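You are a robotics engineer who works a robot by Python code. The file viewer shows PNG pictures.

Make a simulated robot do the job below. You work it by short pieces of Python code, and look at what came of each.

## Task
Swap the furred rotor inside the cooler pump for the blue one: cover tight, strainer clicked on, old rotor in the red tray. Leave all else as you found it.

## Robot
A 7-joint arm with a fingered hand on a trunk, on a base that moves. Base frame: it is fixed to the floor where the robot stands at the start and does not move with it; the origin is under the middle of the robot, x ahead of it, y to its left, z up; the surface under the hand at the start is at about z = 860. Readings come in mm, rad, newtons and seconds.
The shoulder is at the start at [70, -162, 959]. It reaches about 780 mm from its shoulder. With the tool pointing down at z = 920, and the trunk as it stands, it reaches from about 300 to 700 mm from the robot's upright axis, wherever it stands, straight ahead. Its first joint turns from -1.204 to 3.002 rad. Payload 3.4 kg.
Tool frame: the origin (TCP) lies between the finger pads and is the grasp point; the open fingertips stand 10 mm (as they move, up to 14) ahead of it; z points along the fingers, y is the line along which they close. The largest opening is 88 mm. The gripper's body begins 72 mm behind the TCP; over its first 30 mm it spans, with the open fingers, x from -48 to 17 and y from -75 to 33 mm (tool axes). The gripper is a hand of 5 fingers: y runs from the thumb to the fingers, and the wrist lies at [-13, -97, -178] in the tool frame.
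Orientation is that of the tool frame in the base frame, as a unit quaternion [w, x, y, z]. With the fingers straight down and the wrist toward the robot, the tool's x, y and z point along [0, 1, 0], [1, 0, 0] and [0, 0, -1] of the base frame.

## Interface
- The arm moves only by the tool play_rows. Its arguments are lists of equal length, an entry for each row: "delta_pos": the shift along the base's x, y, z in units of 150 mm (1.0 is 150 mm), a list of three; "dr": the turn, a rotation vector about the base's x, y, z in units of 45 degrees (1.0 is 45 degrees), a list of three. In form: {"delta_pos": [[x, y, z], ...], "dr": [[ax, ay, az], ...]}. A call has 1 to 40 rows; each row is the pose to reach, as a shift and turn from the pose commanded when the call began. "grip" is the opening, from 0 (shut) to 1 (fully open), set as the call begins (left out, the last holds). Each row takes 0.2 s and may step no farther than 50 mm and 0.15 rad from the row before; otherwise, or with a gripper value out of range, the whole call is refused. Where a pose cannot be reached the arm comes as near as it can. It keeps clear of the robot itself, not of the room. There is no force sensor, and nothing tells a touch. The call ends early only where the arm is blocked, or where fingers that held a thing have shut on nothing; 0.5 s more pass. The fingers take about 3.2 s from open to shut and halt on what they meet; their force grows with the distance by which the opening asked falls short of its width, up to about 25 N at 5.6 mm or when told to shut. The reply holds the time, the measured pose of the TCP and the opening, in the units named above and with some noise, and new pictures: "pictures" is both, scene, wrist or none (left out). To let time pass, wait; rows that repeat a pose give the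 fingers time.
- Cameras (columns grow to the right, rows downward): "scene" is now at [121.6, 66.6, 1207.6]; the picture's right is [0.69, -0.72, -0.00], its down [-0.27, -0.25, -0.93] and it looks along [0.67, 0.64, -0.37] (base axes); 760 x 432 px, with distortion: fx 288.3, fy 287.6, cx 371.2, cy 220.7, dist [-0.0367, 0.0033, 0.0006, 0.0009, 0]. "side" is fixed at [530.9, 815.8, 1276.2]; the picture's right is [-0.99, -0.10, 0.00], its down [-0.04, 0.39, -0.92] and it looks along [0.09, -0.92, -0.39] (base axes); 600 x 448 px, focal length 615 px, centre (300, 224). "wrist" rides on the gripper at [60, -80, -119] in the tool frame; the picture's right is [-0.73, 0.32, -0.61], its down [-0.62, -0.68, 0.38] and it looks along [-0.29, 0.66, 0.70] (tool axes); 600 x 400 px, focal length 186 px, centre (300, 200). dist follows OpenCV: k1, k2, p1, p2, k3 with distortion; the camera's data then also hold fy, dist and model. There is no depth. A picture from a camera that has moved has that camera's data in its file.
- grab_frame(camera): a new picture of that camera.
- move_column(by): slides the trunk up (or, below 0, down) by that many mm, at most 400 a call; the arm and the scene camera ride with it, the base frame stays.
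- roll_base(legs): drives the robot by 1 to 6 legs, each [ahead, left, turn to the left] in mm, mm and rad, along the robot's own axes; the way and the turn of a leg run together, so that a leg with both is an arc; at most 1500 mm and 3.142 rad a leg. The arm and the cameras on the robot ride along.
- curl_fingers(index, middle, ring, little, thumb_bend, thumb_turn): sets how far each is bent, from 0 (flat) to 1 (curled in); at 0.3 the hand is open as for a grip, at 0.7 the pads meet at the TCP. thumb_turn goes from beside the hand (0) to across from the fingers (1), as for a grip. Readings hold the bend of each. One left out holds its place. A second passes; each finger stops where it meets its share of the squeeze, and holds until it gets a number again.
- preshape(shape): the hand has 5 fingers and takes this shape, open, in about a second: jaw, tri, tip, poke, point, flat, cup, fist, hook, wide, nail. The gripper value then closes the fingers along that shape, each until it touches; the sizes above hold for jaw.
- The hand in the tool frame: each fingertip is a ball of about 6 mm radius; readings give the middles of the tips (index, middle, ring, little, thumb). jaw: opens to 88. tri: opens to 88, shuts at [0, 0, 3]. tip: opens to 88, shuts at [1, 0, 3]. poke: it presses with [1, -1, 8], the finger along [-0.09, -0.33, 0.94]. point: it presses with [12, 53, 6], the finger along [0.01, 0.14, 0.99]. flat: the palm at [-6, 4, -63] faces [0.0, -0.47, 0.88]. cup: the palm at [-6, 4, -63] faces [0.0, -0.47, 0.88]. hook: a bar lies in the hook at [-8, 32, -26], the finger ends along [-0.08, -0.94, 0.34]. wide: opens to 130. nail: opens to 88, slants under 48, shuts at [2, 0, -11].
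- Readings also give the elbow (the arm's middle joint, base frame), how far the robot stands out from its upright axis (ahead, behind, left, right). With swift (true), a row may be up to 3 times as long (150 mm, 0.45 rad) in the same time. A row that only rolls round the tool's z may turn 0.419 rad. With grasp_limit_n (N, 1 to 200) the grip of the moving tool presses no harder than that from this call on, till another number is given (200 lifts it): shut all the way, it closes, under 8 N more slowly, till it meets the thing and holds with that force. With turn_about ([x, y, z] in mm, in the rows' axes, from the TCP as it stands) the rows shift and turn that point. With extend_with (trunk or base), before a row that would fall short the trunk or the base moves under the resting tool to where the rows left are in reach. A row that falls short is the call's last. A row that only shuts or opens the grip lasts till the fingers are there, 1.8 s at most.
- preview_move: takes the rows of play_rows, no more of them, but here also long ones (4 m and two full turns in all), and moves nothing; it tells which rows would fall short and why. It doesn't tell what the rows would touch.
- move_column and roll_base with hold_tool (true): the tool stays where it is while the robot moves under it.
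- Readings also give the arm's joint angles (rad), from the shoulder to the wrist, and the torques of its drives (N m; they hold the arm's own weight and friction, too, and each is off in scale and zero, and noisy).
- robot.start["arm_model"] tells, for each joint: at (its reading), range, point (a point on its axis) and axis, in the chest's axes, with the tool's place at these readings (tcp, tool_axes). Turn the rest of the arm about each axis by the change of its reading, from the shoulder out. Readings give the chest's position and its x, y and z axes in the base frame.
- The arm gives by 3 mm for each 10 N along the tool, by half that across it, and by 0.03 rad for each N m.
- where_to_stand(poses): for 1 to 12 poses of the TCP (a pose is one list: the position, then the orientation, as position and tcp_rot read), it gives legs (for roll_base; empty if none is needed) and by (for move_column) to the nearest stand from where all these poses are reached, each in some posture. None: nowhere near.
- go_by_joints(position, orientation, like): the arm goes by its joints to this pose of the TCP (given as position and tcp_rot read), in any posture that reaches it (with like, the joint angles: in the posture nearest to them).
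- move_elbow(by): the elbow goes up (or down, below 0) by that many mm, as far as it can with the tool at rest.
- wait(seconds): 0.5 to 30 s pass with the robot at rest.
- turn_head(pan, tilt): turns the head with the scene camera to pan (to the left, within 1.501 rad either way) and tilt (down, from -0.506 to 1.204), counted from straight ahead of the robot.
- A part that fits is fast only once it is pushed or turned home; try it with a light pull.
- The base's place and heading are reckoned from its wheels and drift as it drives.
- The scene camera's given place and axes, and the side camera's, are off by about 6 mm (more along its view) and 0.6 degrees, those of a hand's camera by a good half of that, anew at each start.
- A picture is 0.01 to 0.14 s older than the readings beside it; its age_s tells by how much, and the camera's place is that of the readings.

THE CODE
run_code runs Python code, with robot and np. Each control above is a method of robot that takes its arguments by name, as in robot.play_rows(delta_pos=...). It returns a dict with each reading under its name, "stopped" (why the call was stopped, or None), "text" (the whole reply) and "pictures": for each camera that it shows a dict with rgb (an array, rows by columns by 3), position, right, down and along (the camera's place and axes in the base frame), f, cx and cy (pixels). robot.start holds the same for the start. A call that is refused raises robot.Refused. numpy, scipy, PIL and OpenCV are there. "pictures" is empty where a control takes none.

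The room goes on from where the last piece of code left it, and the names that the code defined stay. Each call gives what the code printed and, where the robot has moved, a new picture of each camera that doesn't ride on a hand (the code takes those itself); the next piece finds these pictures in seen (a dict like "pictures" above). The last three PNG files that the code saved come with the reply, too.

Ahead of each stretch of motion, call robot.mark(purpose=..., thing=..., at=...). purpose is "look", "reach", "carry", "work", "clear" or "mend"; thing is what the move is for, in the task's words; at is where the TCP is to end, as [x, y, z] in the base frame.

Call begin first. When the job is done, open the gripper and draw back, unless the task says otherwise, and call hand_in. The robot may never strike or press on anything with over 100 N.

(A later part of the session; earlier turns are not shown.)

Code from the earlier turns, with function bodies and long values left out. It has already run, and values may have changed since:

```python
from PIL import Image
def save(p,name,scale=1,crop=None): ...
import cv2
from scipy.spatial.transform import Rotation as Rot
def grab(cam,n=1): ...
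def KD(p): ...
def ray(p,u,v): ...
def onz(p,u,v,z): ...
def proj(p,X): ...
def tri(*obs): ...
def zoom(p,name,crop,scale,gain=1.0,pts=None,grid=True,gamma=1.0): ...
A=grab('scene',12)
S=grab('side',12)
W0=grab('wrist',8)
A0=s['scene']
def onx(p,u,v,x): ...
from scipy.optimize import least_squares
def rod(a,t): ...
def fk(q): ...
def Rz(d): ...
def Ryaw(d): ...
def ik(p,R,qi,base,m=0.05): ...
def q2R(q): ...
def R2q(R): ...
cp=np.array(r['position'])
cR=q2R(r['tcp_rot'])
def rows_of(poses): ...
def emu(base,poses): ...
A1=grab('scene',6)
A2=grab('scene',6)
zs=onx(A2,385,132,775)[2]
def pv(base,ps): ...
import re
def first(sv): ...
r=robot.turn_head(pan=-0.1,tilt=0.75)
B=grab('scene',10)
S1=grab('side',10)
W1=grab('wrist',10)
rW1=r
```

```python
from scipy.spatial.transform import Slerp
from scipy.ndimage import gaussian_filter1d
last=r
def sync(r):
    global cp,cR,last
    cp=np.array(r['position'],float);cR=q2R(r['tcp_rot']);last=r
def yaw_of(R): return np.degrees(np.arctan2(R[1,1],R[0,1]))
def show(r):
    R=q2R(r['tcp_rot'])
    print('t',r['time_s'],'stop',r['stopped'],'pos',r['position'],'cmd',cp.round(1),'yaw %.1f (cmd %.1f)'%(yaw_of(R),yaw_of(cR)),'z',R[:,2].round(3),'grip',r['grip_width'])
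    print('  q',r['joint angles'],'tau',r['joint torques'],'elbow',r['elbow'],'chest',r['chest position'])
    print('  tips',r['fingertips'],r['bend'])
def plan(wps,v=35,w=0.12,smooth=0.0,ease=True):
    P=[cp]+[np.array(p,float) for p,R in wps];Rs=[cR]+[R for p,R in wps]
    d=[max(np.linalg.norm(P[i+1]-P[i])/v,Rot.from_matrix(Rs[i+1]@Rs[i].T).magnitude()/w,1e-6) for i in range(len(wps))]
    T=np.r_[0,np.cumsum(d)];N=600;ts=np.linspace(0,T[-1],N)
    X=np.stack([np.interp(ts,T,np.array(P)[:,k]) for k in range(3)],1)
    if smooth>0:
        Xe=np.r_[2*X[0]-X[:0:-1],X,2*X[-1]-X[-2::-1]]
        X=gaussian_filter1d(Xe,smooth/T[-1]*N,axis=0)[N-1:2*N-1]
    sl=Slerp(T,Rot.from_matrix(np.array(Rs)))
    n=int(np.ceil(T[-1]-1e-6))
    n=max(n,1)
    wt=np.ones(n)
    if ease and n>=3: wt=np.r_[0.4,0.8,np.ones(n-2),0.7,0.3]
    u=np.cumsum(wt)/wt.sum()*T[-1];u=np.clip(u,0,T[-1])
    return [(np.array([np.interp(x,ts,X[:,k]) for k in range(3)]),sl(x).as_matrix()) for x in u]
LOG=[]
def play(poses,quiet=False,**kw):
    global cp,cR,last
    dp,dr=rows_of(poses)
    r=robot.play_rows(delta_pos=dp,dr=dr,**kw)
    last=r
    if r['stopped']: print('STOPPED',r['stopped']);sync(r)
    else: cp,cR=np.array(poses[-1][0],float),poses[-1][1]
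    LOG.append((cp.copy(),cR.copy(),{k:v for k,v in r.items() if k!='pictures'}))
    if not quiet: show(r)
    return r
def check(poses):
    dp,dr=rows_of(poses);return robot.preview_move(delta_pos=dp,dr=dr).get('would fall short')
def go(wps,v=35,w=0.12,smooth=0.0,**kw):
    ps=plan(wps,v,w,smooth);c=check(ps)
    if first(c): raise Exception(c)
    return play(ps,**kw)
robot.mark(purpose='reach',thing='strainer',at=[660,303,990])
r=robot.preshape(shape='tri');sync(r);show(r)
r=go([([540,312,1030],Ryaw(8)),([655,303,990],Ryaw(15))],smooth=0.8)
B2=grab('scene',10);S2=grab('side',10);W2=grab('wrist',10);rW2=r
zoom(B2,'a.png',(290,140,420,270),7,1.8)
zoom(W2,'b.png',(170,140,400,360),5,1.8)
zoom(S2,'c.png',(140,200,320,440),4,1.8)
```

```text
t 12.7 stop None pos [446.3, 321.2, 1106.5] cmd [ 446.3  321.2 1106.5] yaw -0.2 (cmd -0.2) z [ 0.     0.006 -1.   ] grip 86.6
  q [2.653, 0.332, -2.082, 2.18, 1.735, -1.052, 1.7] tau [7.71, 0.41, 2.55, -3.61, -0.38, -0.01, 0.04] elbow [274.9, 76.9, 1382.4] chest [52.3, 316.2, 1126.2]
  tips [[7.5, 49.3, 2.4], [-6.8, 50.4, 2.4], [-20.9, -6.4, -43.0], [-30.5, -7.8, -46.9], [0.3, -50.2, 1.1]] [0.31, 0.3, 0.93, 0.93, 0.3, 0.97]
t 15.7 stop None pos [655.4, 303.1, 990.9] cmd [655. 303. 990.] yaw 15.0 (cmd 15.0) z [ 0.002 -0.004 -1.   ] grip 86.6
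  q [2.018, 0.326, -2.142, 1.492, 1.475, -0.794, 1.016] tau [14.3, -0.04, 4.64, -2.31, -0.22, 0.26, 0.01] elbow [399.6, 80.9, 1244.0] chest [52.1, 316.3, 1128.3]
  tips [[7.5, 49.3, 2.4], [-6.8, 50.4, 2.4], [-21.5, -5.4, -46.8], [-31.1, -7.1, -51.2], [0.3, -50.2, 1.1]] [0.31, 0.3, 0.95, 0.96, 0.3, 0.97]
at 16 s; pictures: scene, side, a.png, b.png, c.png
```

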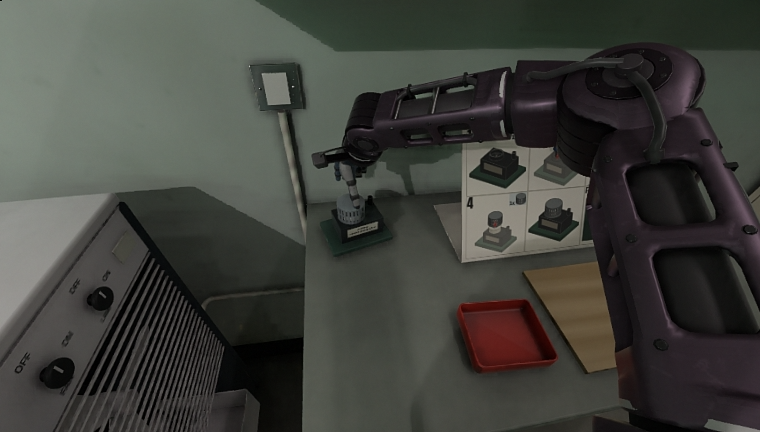

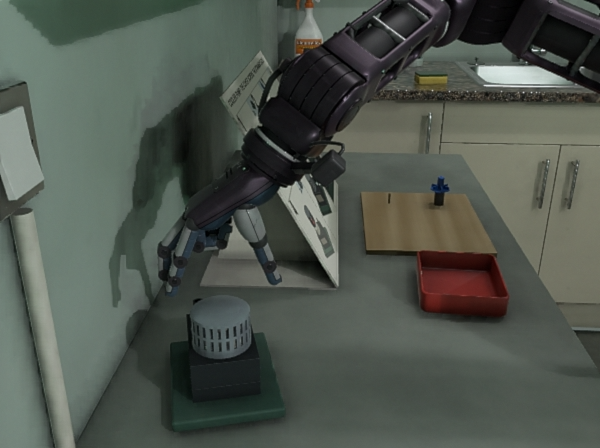

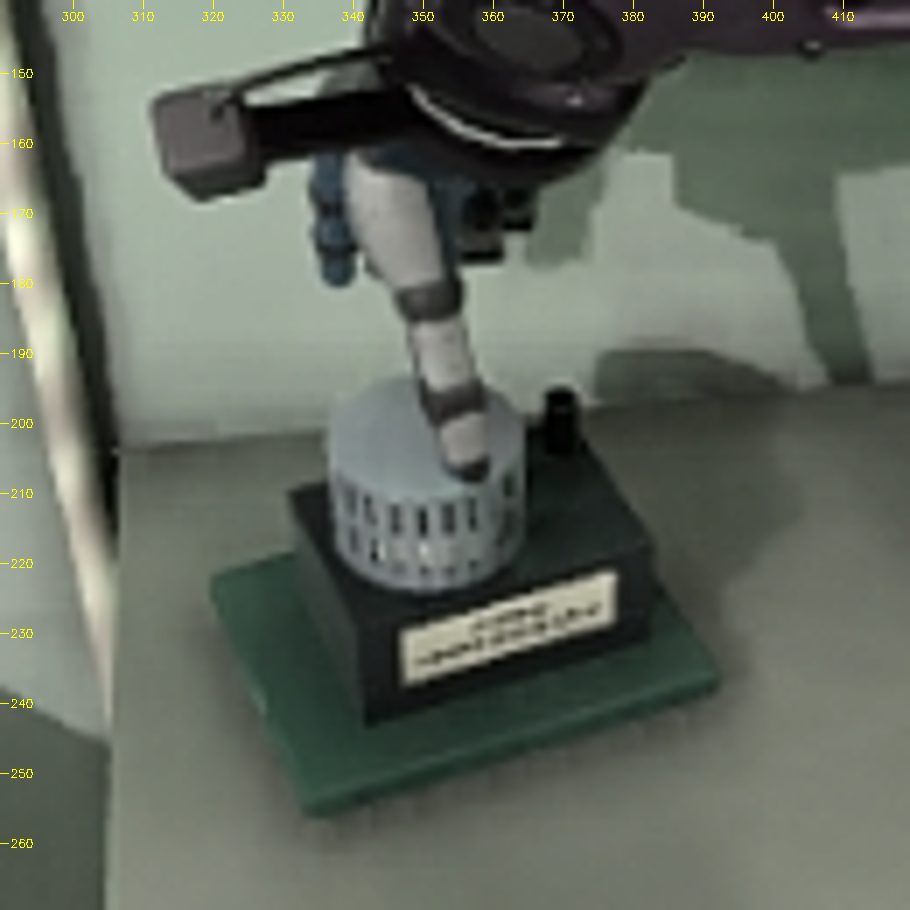

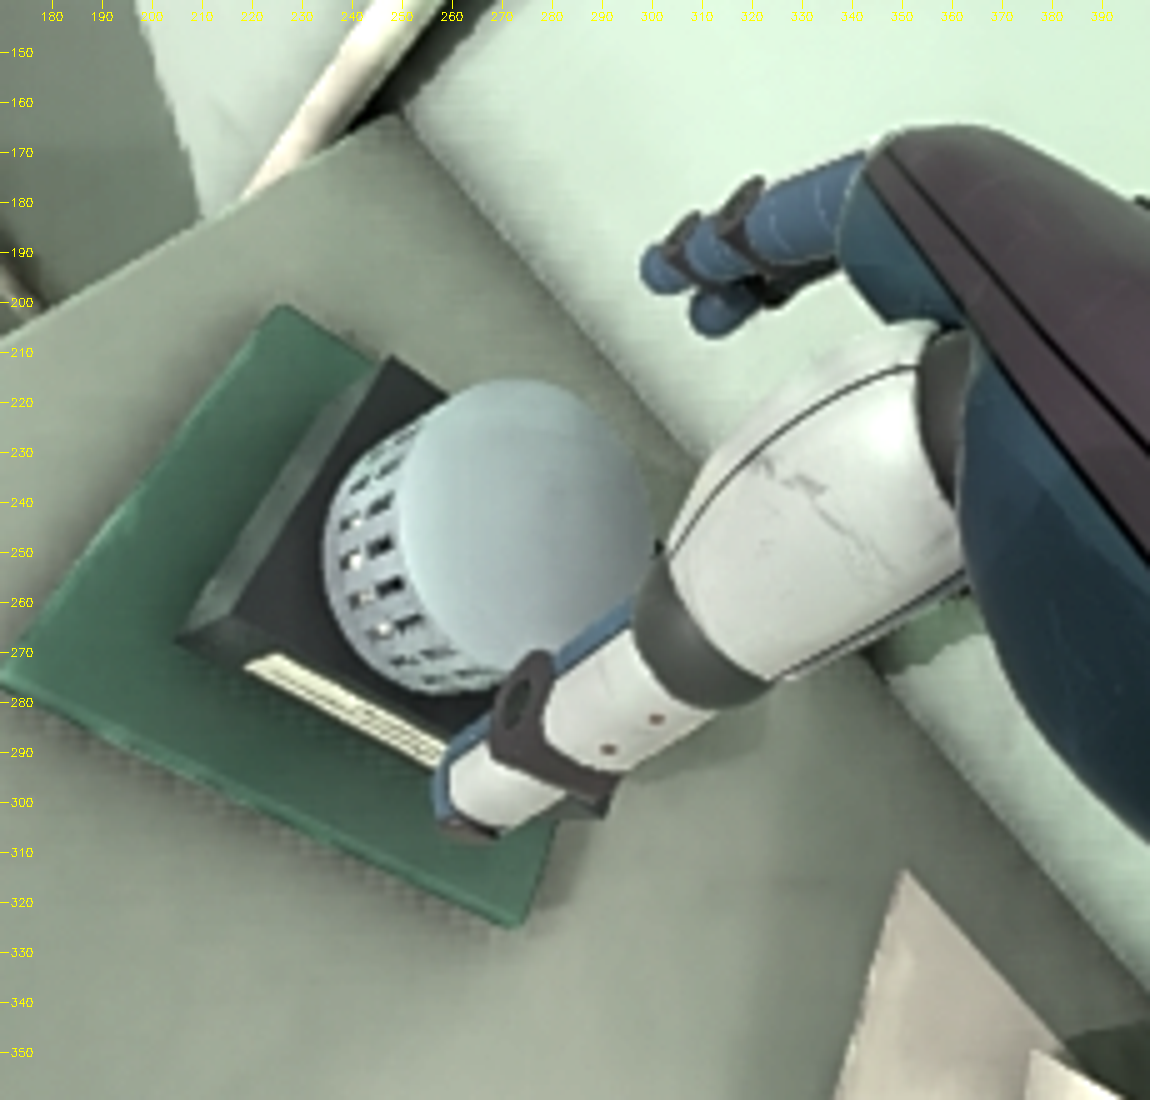

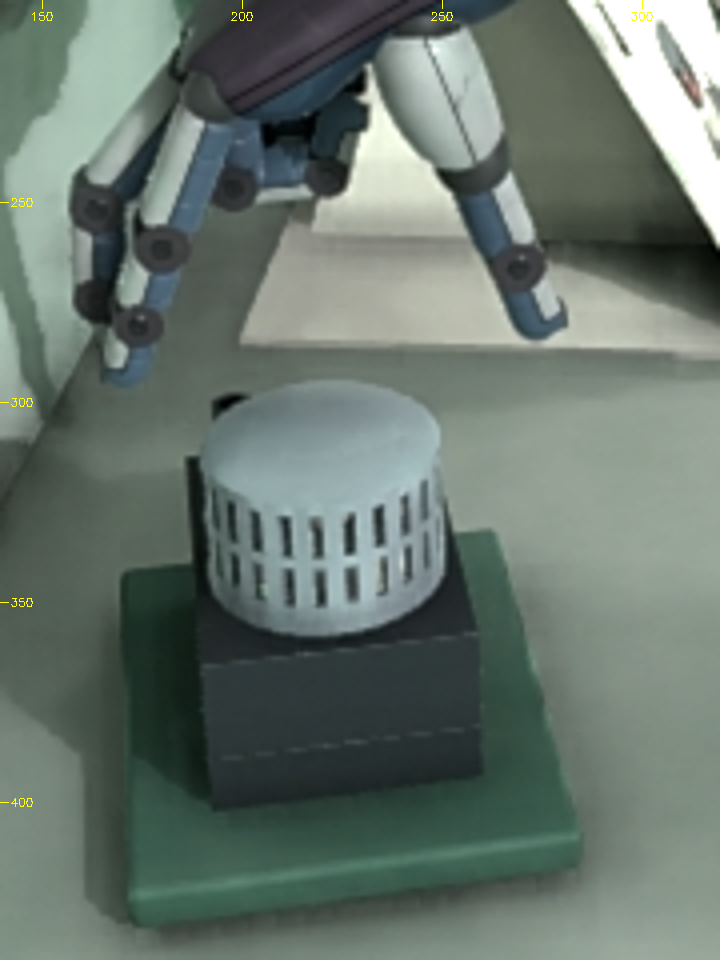

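```python
def montage(items,name,h=12,sc=10,gain=1.8,cols=6):
    tiles=[]
    for lab,p,(u,v) in items:
        u0,v0=int(round(u)),int(round(v))
        a=np.clip(p['rgb']*gain,0,255).astype(np.uint8)
        im=np.array(Image.fromarray(a).crop((u0-h,v0-h,u0+h+1,v0+h+1)).resize(((2*h+1)*sc,)*2,Image.BICUBIC)).copy()
        for i in range(-h//5*5+5,h+1,5):
            for j in range(-h//5*5+5,h+1,5):
                cv2.circle(im,(int((h+i+.5)*sc),int((h+j+.5)*sc)),2 if i==j==0 else 1,(255,0,0) if i==j==0 else (255,255,0),-1)
        cv2.putText(im,f'{lab} {u0},{v0}',(3,14),0,0.45,(255,0,255),1);tiles.append(im)
    while len(tiles)%cols: tiles.append(np.zeros_like(tiles[0]))
    Image.fromarray(np.vstack([np.hstack(tiles[i:i+cols]) for i in range(0,len(tiles),cols)])).save(name)
its=[('blue W0',W0,(329,342)),('blue B',B,(684,303)),('pegb W0',W0,(322,294)),('pegb B',B,(626,278)),('pegb W1',W1,(398,368)),('top W1',W1,(292,180)),
('cBL A',A,(327,224)),('cBL S',S,(338,287)),('cBL W0',W0,(229,188)),('cBL B',B,(461,261)),('cTL A',A,(321,47)),('cTL S',S,(219,97)),
('cTL W0',W0,(327,67)),('cTL B',B,(461,110)),('cTR A',A,(562,49)),('cTR S',S,(260,50)),('cTR B',B,(650,104)),('b1 A',A,(394,236)),
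('b1 S',S,(366,250)),('b1 W0',W0,(263,232)),('b1 B',B,(523,271)),('b1 W1',W1,(351,318)),('idx S1',S1,(395,184)),('th S1',S1,(517,186))]
montage(its,'a.png')
```

```text
at 16 s; pictures: a.png
```

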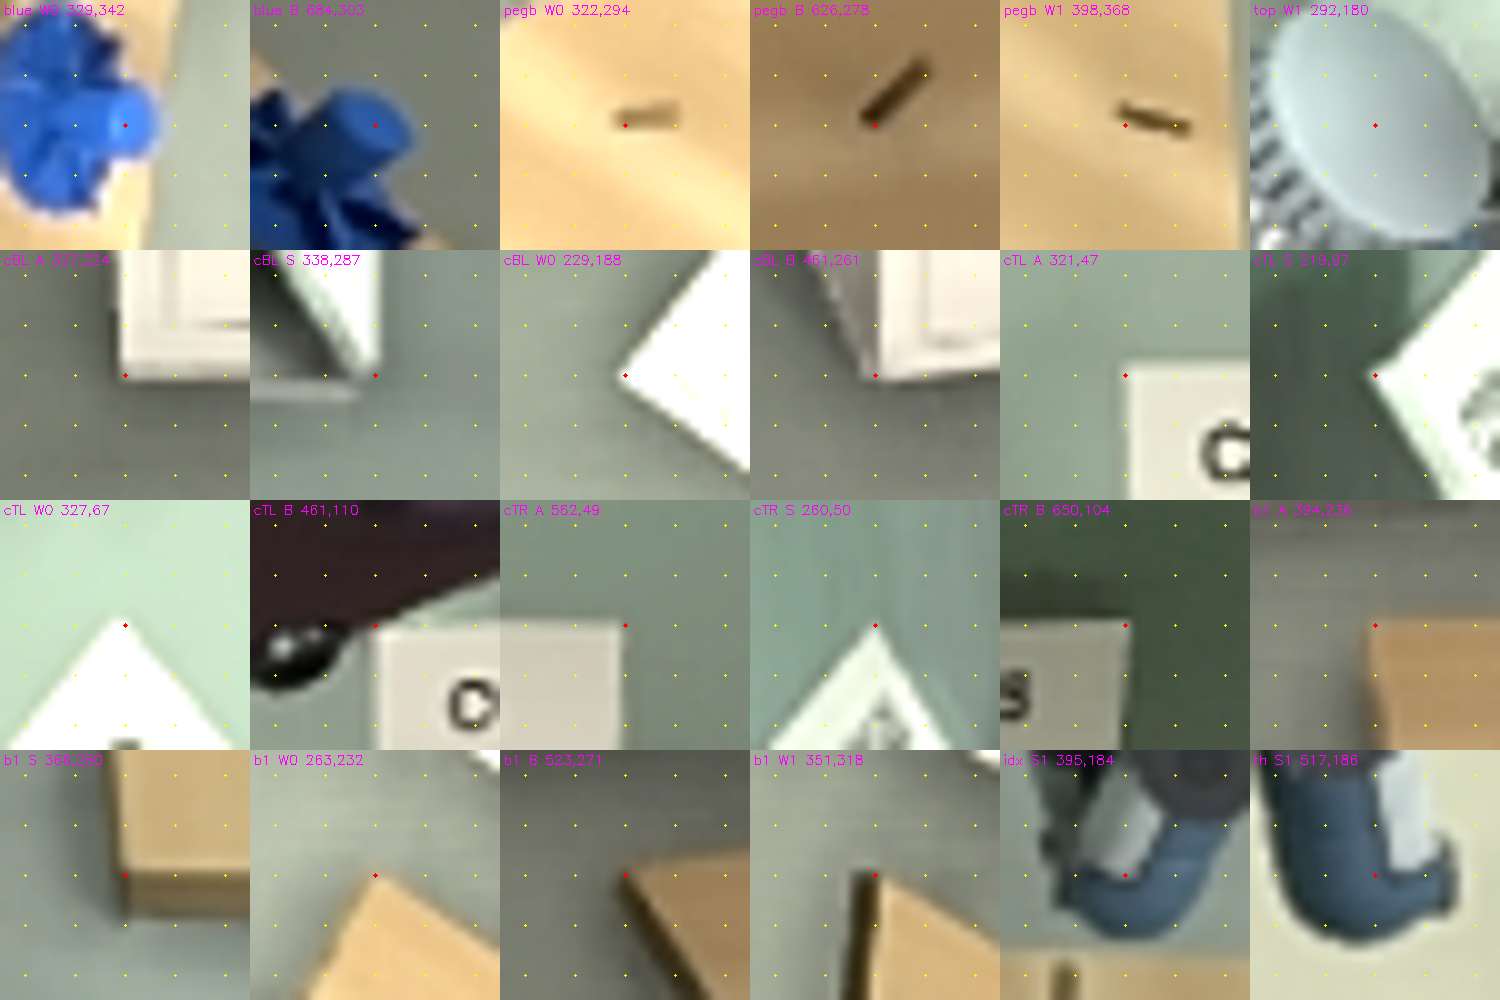

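```python
VIEWS=dict(A=(A,'scene'),S=(S,'side'),W0=(W0,'wrist'),B=(B,'scene'),W1=(W1,'wrist'),B2=(B2,'scene'),W2=(W2,'wrist'))
OBS={
'top':dict(A=(213.6,150.5),S=(219.7,310.3),W0=(178.9,54.5),B2=(350.6,201.3),W2=(274.8,244.5),W1=(292.6,179.6)),
'NLB':dict(A=(204.8,197.4),S=(260,393),W0=(146.7,85.3),B2=(341.7,243),W2=(204.5,267.3)),
'NLT':dict(A=(197.7,178.5),S=(258.8,358),W0=(147.5,67.3),B2=(340.8,229),W2=(216,262.3)),
'FLT':dict(S=(190,366),B2=(330.6,209.8),W2=(248,210.4)),
'FRT':dict(A=(252,157.8),S=(186,314),W0=(213.2,84)),
'lTL':dict(A=(206.5,180.6),W0=(155.3,74.2),B2=(346.6,229.7),W2=(225,270)),
'lBL':dict(A=(209.8,190.8),W0=(154.5,84),B2=(347,237.4),W2=(218.3,273)),
'lTR':dict(A=(245,175.3),W0=(194.7,98.5),B2=(377.6,221)),
'blue':dict(A=(571,272),S=(440.7,177.2),W0=(329.8,341.7),B=(684.2,302.5)),
'pegb':dict(A=(523.5,252.3),S=(388.3,202.7),W0=(321.8,293.4),B=(625.4,277.3),W1=(397.9,366.6)),
'cBL':dict(A=(326.4,223.3),S=(338.3,286),W0=(228.7,188),B=(461.4,260.2)),
'cTL':dict(A=(321,45.8),S=(220,96),W0=(326.6,66.4),B=(461.5,110.3)),
'cTR':dict(A=(561.7,48.6),S=(260.2,49.5),B=(650.6,103.2)),
'b1':dict(A=(393.2,235.5),S=(366,249.4),W0=(262.9,231.6),B=(523.4,270.5),W1=(351.7,317.8)),
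}
def tipw(r,i): return np.array(r['position'])+q2R(r['tcp_rot'])@np.array(r['fingertips'][i])
KNOWN=[('W2',tipw(rW2,0),(302.6,193.3)),('W2',tipw(rW2,1),(312.3,202.3)),('S',tipw(rW2,0),(171.5,290.3)),('S',tipw(rW2,4),(273.8,278.3)),
('B2',tipw(rW2,0),(337.6,177.5)),('B2',tipw(rW2,4),(356.2,205.5)),('S',tipw(rW1,0),(396,183.3)),('S',tipw(rW1,4),(515.3,185))]
def corr(p,x):
    Rc=np.stack([p['right'],p['down'],p['along']],1);Rc=Rot.from_matrix(Rc).as_matrix()
    q=dict(p);q['position']=p['position']+Rc@x[:3];Rn=Rc@Rot.from_rotvec(x[3:6]).as_matrix()
    q['right'],q['down'],q['along']=Rn.T;return q
def bundle():
    names=list(OBS);vn=[v for v in VIEWS if v!='S'];cams=['scene','side','wrist']
    X0=np.array([tri(*[(VIEWS[v][0],*uv) for v,uv in OBS[n].items()])[0] for n in names])
    sg={'scene':np.array([4,4,7,.007,.007,.007]),'side':np.array([4,4,7,.007,.007,.007]),'wrist':np.array([2.2,2.2,4,.004,.004,.004])}
    sv=np.array([.4,.4,.4,.0015,.0015,.0015])
    def un(x):
        C={c:x[6*i:6*i+6]*sg[c] for i,c in enumerate(cams)}
        V={v:x[18+6*i:24+6*i]*sv for i,v in enumerate(vn)}
        X=x[18+6*len(vn):].reshape(-1,3)+X0
        return C,{v:corr(p,C[c]+V.get(v,0)) for v,(p,c) in VIEWS.items()},X
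    def f(x):
        C,P,X=un(x);o=[x[:18+6*len(vn)]]
        for n,Xn in zip(names,X):
            for v,uv in OBS[n].items(): o.append((proj(P[v],Xn)[0]-uv)/.4)
        for v,Xn,uv in KNOWN: o.append((proj(P[v],Xn)[0]-uv)/.6)
        return np.concatenate(o)
    o=least_squares(f,np.zeros(18+6*len(vn)+X0.size),loss='soft_l1',f_scale=2)
    C,P,X=un(o.x)
    for n,Xn in zip(names,X): print(n,Xn.round(1),{v:(proj(P[v],Xn)[0]-uv).round(1).tolist() for v,uv in OBS[n].items()})
    print([(v,(proj(P[v],Xn)[0]-uv).round(1).tolist()) for v,Xn,uv in KNOWN]);print(C)
    return C,P,dict(zip(names,X))
CAL,PV,XP=bundle()
```

```text
top [660.3 300.1 954.7] {'A': [-0.3, 0.3], 'S': [0.7, 0.2], 'W0': [0.2, 0.1], 'B2': [-0.4, 0.5], 'W2': [1.1, -0.6], 'W1': [0.3, 0.0]}
NLB [618.4 324.1 874.6] {'A': [0.1, 0.1], 'S': [-0.2, 0.0], 'W0': [-0.1, -0.4], 'B2': [0.0, 0.0], 'W2': [0.0, 0.2]}
NLT [618.6 323.5 916.8] {'A': [0.2, 0.1], 'S': [-0.1, 0.0], 'W0': [0.2, -0.6], 'B2': [-0.1, 0.2], 'W2': [-0.1, 0.2]}
FLT [682.4 344.5 918. ] {'S': [-0.1, -0.0], 'B2': [-0.1, -0.3], 'W2': [-0.2, 0.2]}
FRT [712.  250.7 917.2] {'A': [0.0, -0.4], 'S': [0.0, 0.1], 'W0': [-0.1, 0.2]}
lTL [621.9 311.  910.9] {'A': [-0.3, -0.1], 'W0': [0.1, 0.3], 'B2': [0.2, -0.0], 'W2': [-0.0, -0.1]}
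lBL [621.2 310.8 888.7] {'A': [0.1, -0.1], 'W0': [-0.0, 0.1], 'B2': [0.4, -0.2], 'W2': [-0.3, -0.2]}
lTR [643.1 243.2 910.7] {'A': [-0.0, -0.0], 'W0': [-0.1, 0.1], 'B2': [-0.0, -0.1]}
blue [ 379.7 -248.3  919.4] {'A': [0.0, 0.1], 'S': [0.1, -0.1], 'W0': [0.1, 0.1], 'B': [-0.2, -0.1]}
pegb [ 470.7 -244.7  867.9] {'A': [0.0, -0.1], 'S': [-0.0, 0.0], 'W0': [-0.1, -0.1], 'B': [0.2, 0.1], 'W1': [-0.1, -0.0]}
cBL [549.3  75.5 865.1] {'A': [-0.0, -0.4], 'S': [-0.1, 0.0], 'W0': [0.0, -0.1], 'B': [0.2, 0.9]}
cTL [ 700.4   81.4 1125.7] {'A': [0.1, 0.3], 'S': [-0.1, -0.2], 'W0': [-0.4, -0.1], 'B': [0.3, -0.2]}
cTR [ 717.8 -339.  1126.3] {'A': [-0.1, -0.1], 'S': [-0.0, 0.2], 'B': [0.1, -0.1]}
b1 [511.2 -41.3 867.5] {'A': [0.0, 0.2], 'S': [0.1, -0.1], 'W0': [0.2, 0.2], 'B': [-0.5, -0.3], 'W1': [0.0, 0.2]}
[('W2', [-0.3, 0.6]), ('W2', [0.1, -0.6]), ('S', [-0.1, -0.1]), ('S', [-0.0, -0.7]), ('B2', [0.1, 0.5]), ('B2', [-0.3, -0.7]), ('S', [0.0, 0.3]), ('S', [0.1, -0.0])]
{'scene': array([ 0.37 ,  5.187,  1.676,  0.006,  0.008, -0.003]), 'side': array([ 2.701,  1.472, -9.065, -0.002,  0.002,  0.001]), 'wrist': array([ 5.229, -2.653, -6.761, -0.003,  0.001, -0.002])}
at 16 s; pictures: none, as the robot has not moved
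```

```python
from scipy.ndimage import map_coordinates
def circ(c,r,n=48,R=np.eye(3),a0=0,a1=360):
    a=np.radians(np.linspace(a0,a1,n,endpoint=False));return np.array(c)+r*(np.outer(np.cos(a),R[:,0])+np.outer(np.sin(a),R[:,1]))
def edges(p,c,r,a0=0,a1=360,n=40,sr=2.0,R=np.eye(3),th=3):
    U=proj(p,circ(c,r,n,R,a0,a1));U2=proj(p,circ(c,r,n,R,a0+.5,a1+.5));t=U2-U;t/=np.linalg.norm(t,axis=1)[:,None];nn=np.stack([t[:,1],-t[:,0]],1)
    ss=np.arange(-sr,sr+.01,.1);im=p['rgb'].astype(float);out=[]
    P=U[:,None,:]+ss[None,:,None]*nn[:,None,:]
    def smp(Q): return np.stack([map_coordinates(im[:,:,k],[Q[...,1],Q[...,0]],order=3) for k in range(3)],-1)
    g=np.linalg.norm(smp(P+.5*nn[:,None,:])-smp(P-.5*nn[:,None,:]),axis=-1)
    for i in range(n):
        j=g[i].argmax()
        if 0<j<len(ss)-1 and g[i,j]>th: out.append(P[i,j])
    return np.array(out)
def cdist(p,c,r,E,R=np.eye(3)):
    U=proj(p,circ(c,r,360,R));d=np.linalg.norm(E[:,None]-U[None],axis=2);j=d.argmin(1)
    t=U[(j+1)%360]-U[j-1];t/=np.linalg.norm(t,axis=1)[:,None];e=E-U[j]
    return e[:,0]*t[:,1]-e[:,1]*t[:,0]
def fitcirc(views,c,r,fix={},it=2,sr=2.0):
    x=np.r_[c,r].astype(float)
    for k in range(it):
        Es=[edges(p,x[:3],x[3],a0,a1,sr=sr if k==0 else 1.3) for p,a0,a1 in views]
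        def f(x): return np.concatenate([cdist(p,x[:3],x[3],E) for (p,_,_),E in zip(views,Es) if len(E)]+[[30*(x[i]-v) for i,v in fix.items()]])
        x=least_squares(f,x,loss='cauchy',f_scale=.4,diff_step=1e-5).x
    print('fit',x.round(2),[(len(E),round(float(np.median(abs(cdist(p,x[:3],x[3],E)))),2)) for (p,_,_),E in zip(views,Es) if len(E)])
    return x
x=fitcirc([(PV['S'],170,370),(PV['W2'],-60,190),(PV['B2'],-90,90),(PV['A'],-60,120),(PV['W1'],-90,90)],[660.3,300.1,954.7],28.5)
pts=lambda p:np.r_[proj(p,circ(x[:3],x[3])),proj(p,circ([x[0],x[1],918],x[3]))]
zoom(PV['W2'],'a.png',(220,200,320,300),9,1.8,pts(PV['W2']))
zoom(PV['S'],'b.png',(170,280,270,380),9,1.8,pts(PV['S']))
zoom(PV['B2'],'c.png',(320,180,390,240),12,1.8,pts(PV['B2']))
```

```text
fit [661.02 300.03 955.47  29.9 ] [(40, 0.19), (35, 0.4), (32, 0.24), (39, 0.11), (40, 0.2)]
at 16 s; pictures: a.png, b.png, c.png
```

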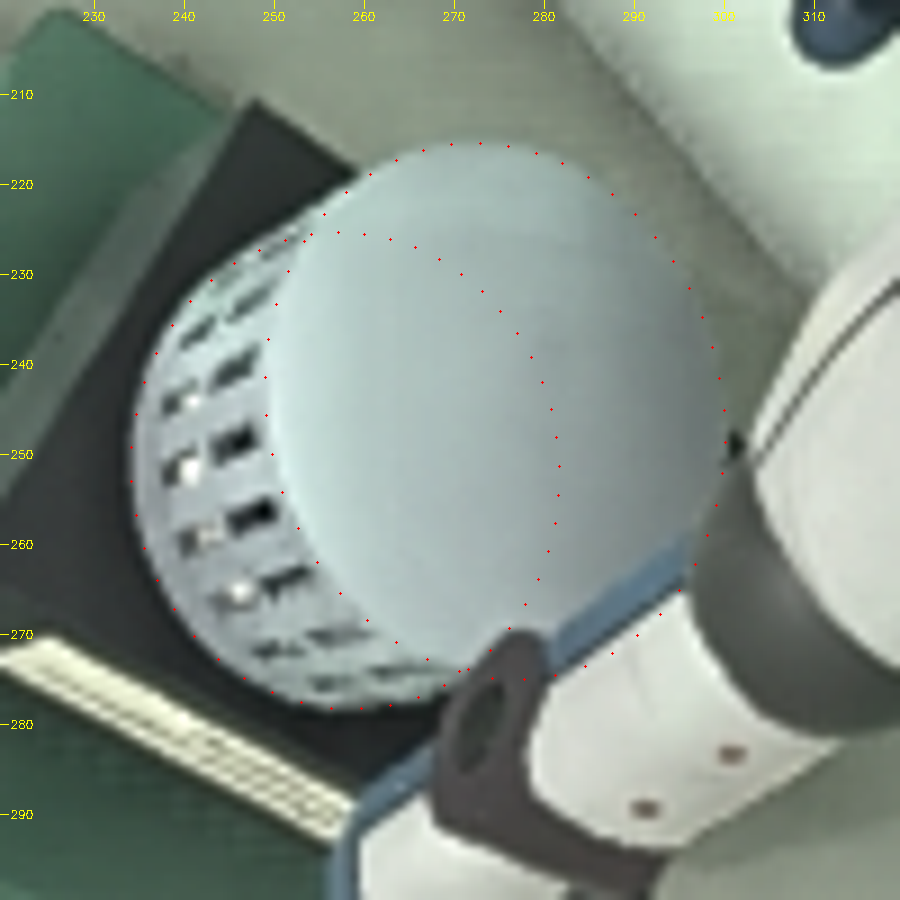

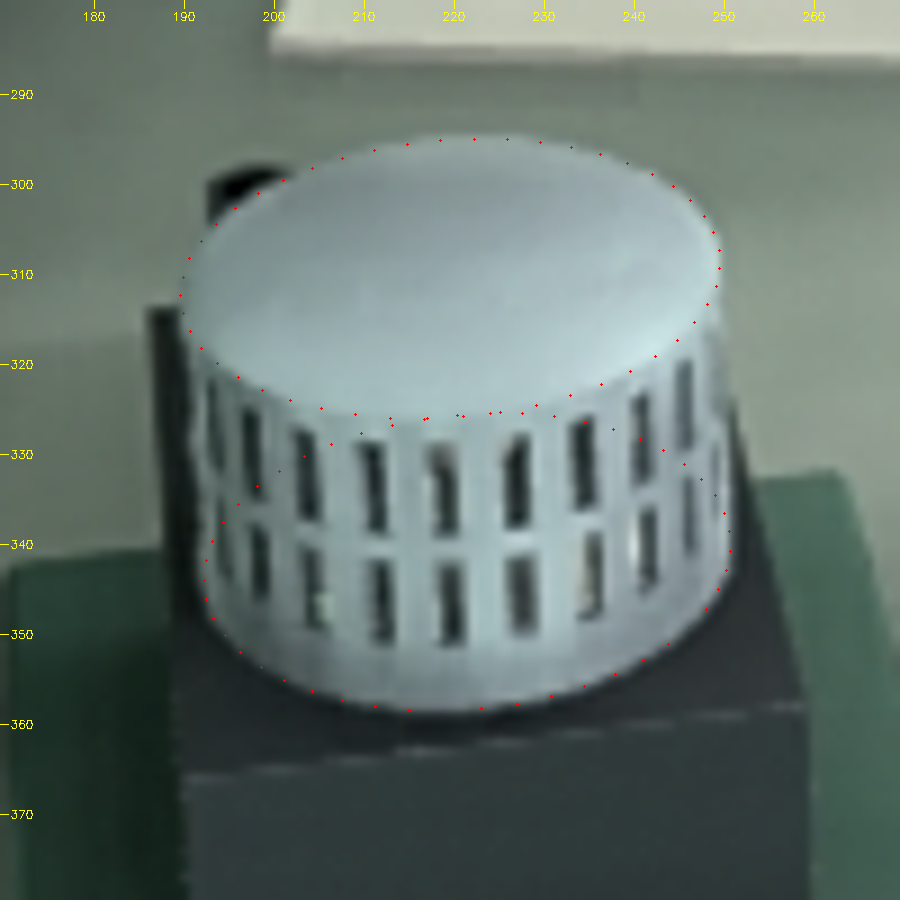

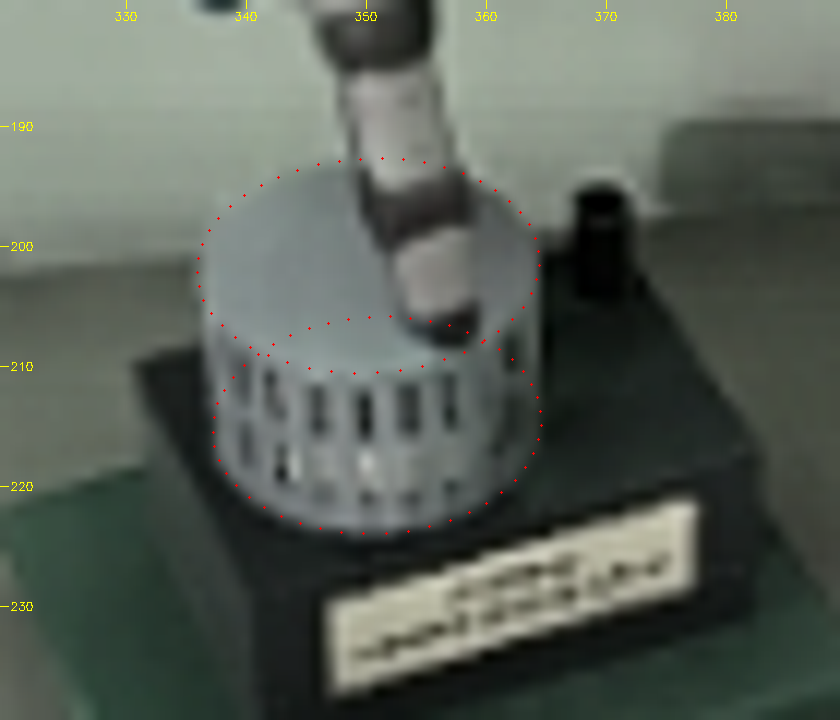

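```python
def look(n=8):
    return corr(grab('wrist',n),CAL['wrist']),corr(grab('side',n),CAL['side']),corr(grab('scene',n),CAL['scene'])
def three(V,c=None,ptsf=None,gain=1.8,hw=(70,75,45)):
    c=np.array(last['position']) if c is None else np.array(c,float)
    for p,nm,h in zip(V,('a.png','b.png','c.png'),hw):
        u,v=proj(p,c)[0].round().astype(int)
        zoom(p,nm,(u-h,v-h,u+h,v+h),max(2,int(round(480/h))),gain,None if ptsf is None else proj(p,ptsf))
def hold(n=1,**kw): return play([(cp,cR)]*n,**kw)
PC=np.array([661.,300.])
robot.mark(purpose='reach',thing='strainer',at=[661,300,941])
r=go([([660.7,300,970],Ryaw(15)),([660.7,300,940.5],Ryaw(15))],v=15,smooth=0.5,grip=0.87)
r=hold(1,grip=0.0,grasp_limit_n=200)
V=look();three(V)
```

```text
t 17.4 stop None pos [660.1, 300.8, 939.8] cmd [660.7 300.  940.5] yaw 15.0 (cmd 15.0) z [ 0.002 -0.004 -1.   ] grip 77.2
  q [1.934, 0.304, -2.201, 1.471, 1.372, -0.712, 1.096] tau [14.03, -0.18, 4.55, -2.37, -0.24, 0.23, 0.03] elbow [407.3, 85.3, 1218.5] chest [52.2, 316.4, 1128.2]
  tips [[6.3, 43.2, 3.5], [-6.7, 43.6, 2.6], [-21.5, -5.4, -46.8], [-31.1, -7.1, -51.2], [-0.2, -45.0, 2.0]] [0.35, 0.35, 0.95, 0.96, 0.35, 0.98]
t 19.1 stop None pos [659.7, 300.5, 939.8] cmd [660.7 300.  940.5] yaw 14.9 (cmd 15.0) z [-0.001 -0.004 -1.   ] grip 46.0
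  q [1.934, 0.304, -2.201, 1.473, 1.37, -0.712, 1.098] tau [14.74, -0.06, 4.59, -2.92, -0.45, 0.29, 0.01] elbow [407.3, 85.3, 1218.5] chest [51.9, 316.4, 1128.2]
  tips [[6.6, 30.2, 3.5], [-7.2, 31.2, 3.1], [-21.1, -6.3, -52.1], [-29.7, -6.1, -56.2], [1.7, -33.5, 2.8]] [0.48, 0.48, 0.98, 1.0, 0.5, 0.99]
at 19 s; pictures: scene, side, a.png, b.png, c.png
```

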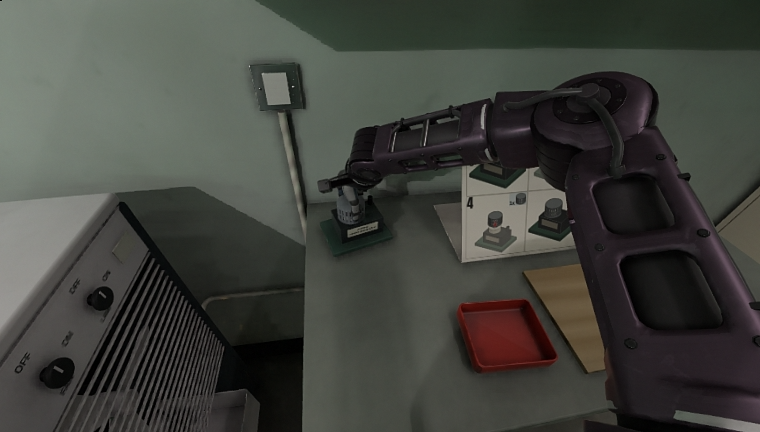

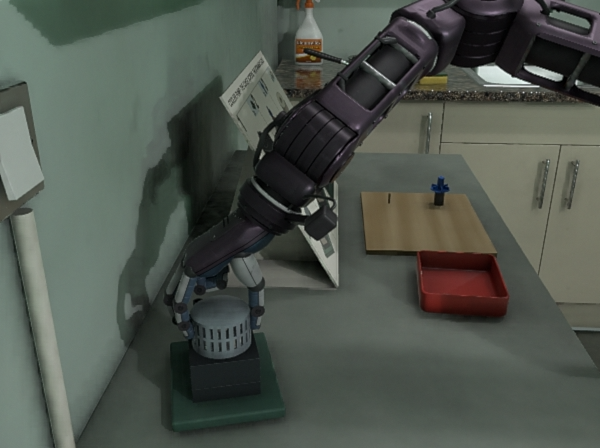

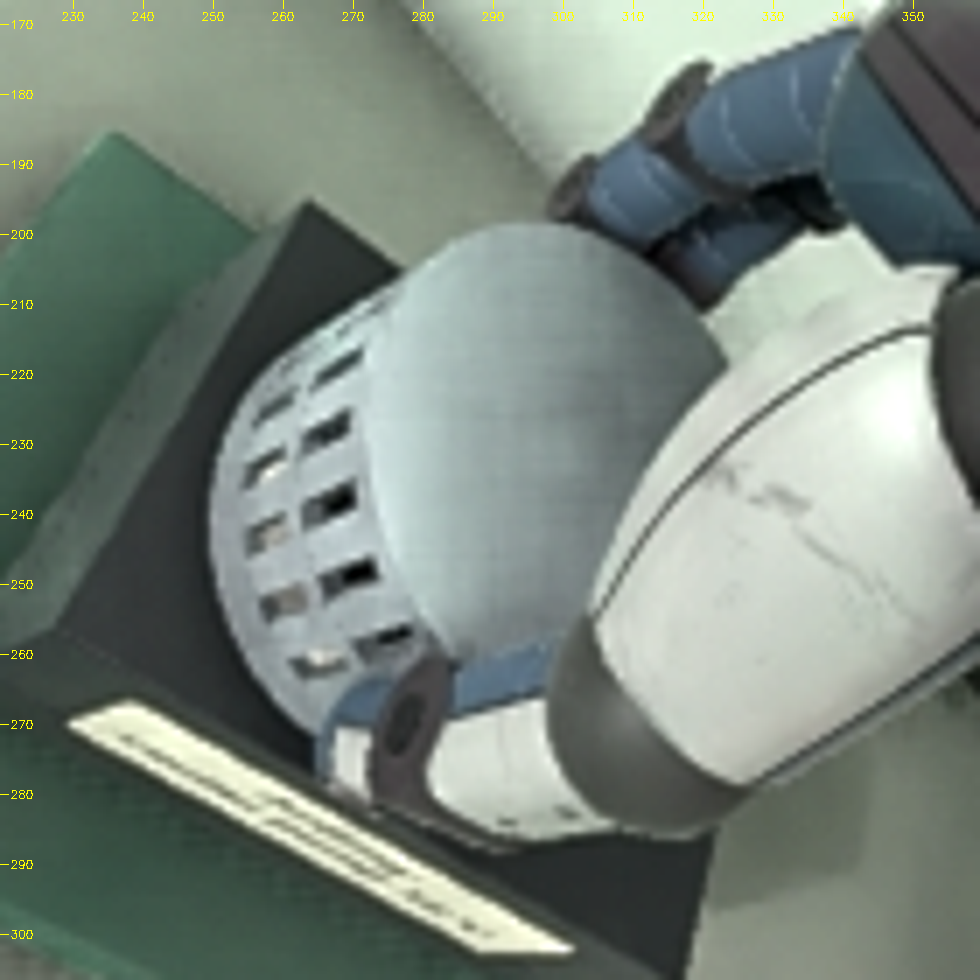

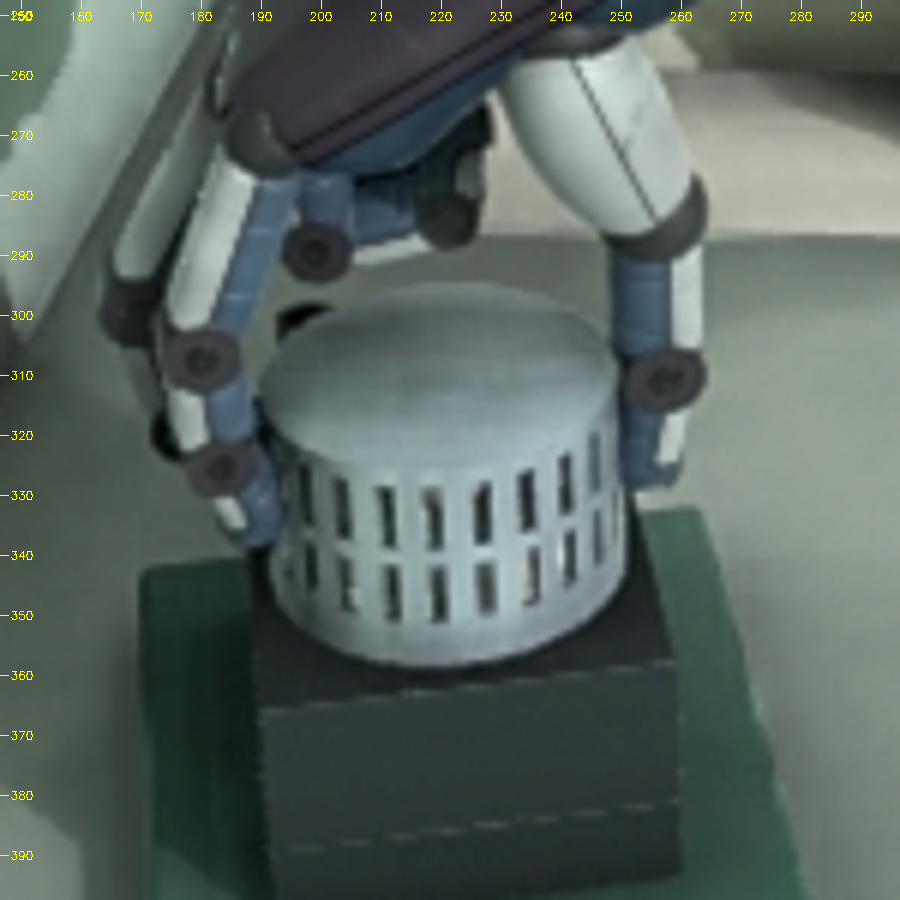

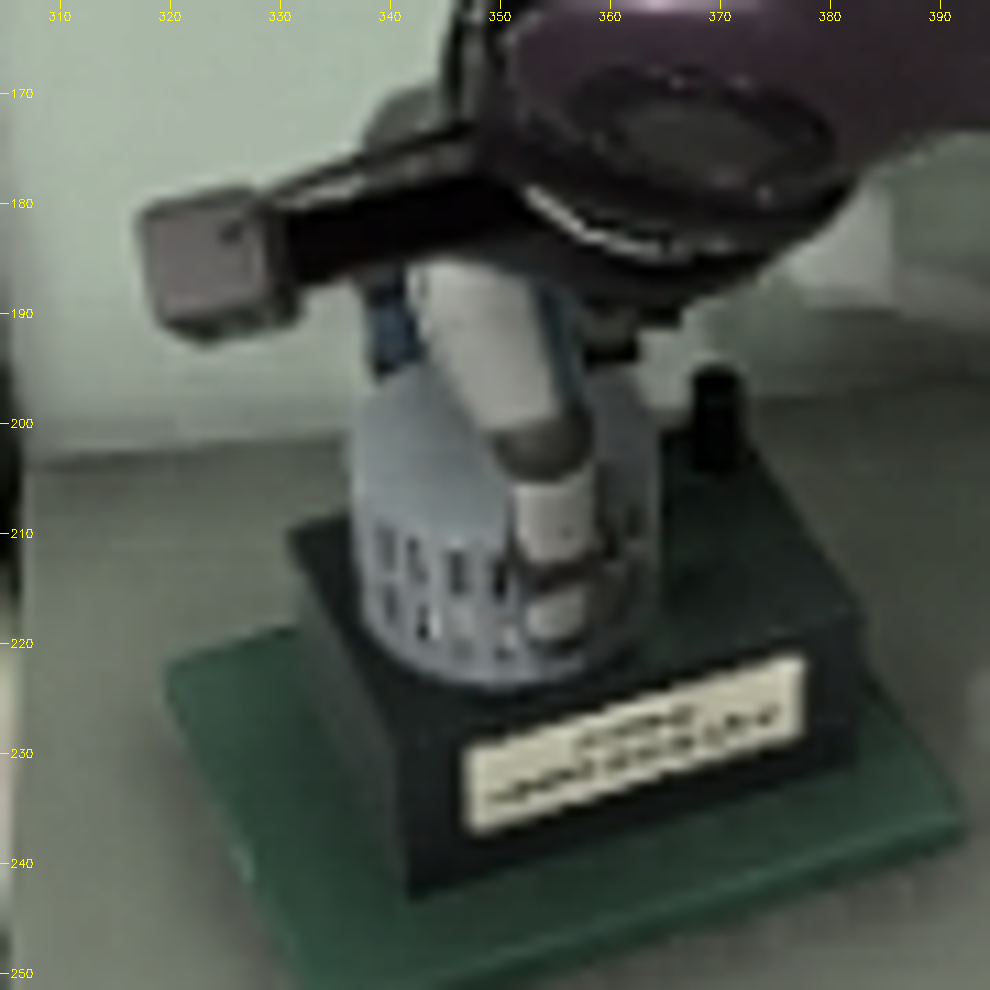

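```python
V_str0=V;r_str0=r
robot.mark(purpose='work',thing='strainer',at=[661,300,954])
r=go([([660.3,300,954],Ryaw(15))],v=3.5)
V=look();three(V,[660,300,925],hw=(75,90,50))
```

```text
t 20.8 stop None pos [660.0, 301.1, 955.2] cmd [660.3 300.  954. ] yaw 14.9 (cmd 15.0) z [ 0.002 -0.004 -1.   ] grip 45.8
  q [1.957, 0.311, -2.183, 1.477, 1.401, -0.733, 1.068] tau [14.15, -0.25, 4.77, -2.34, -0.19, 0.21, 0.03] elbow [406.7, 82.4, 1227.6] chest [52.2, 316.3, 1128.2]
  tips [[7.4, 30.1, 2.9], [-7.2, 31.2, 3.1], [-21.7, -4.1, -55.3], [-31.2, -4.8, -59.1], [0.2, -34.6, 3.4]] [0.48, 0.47, 1.0, 1.0, 0.51, 0.99]
at 21 s; pictures: scene, side, a.png, b.png, c.png
```

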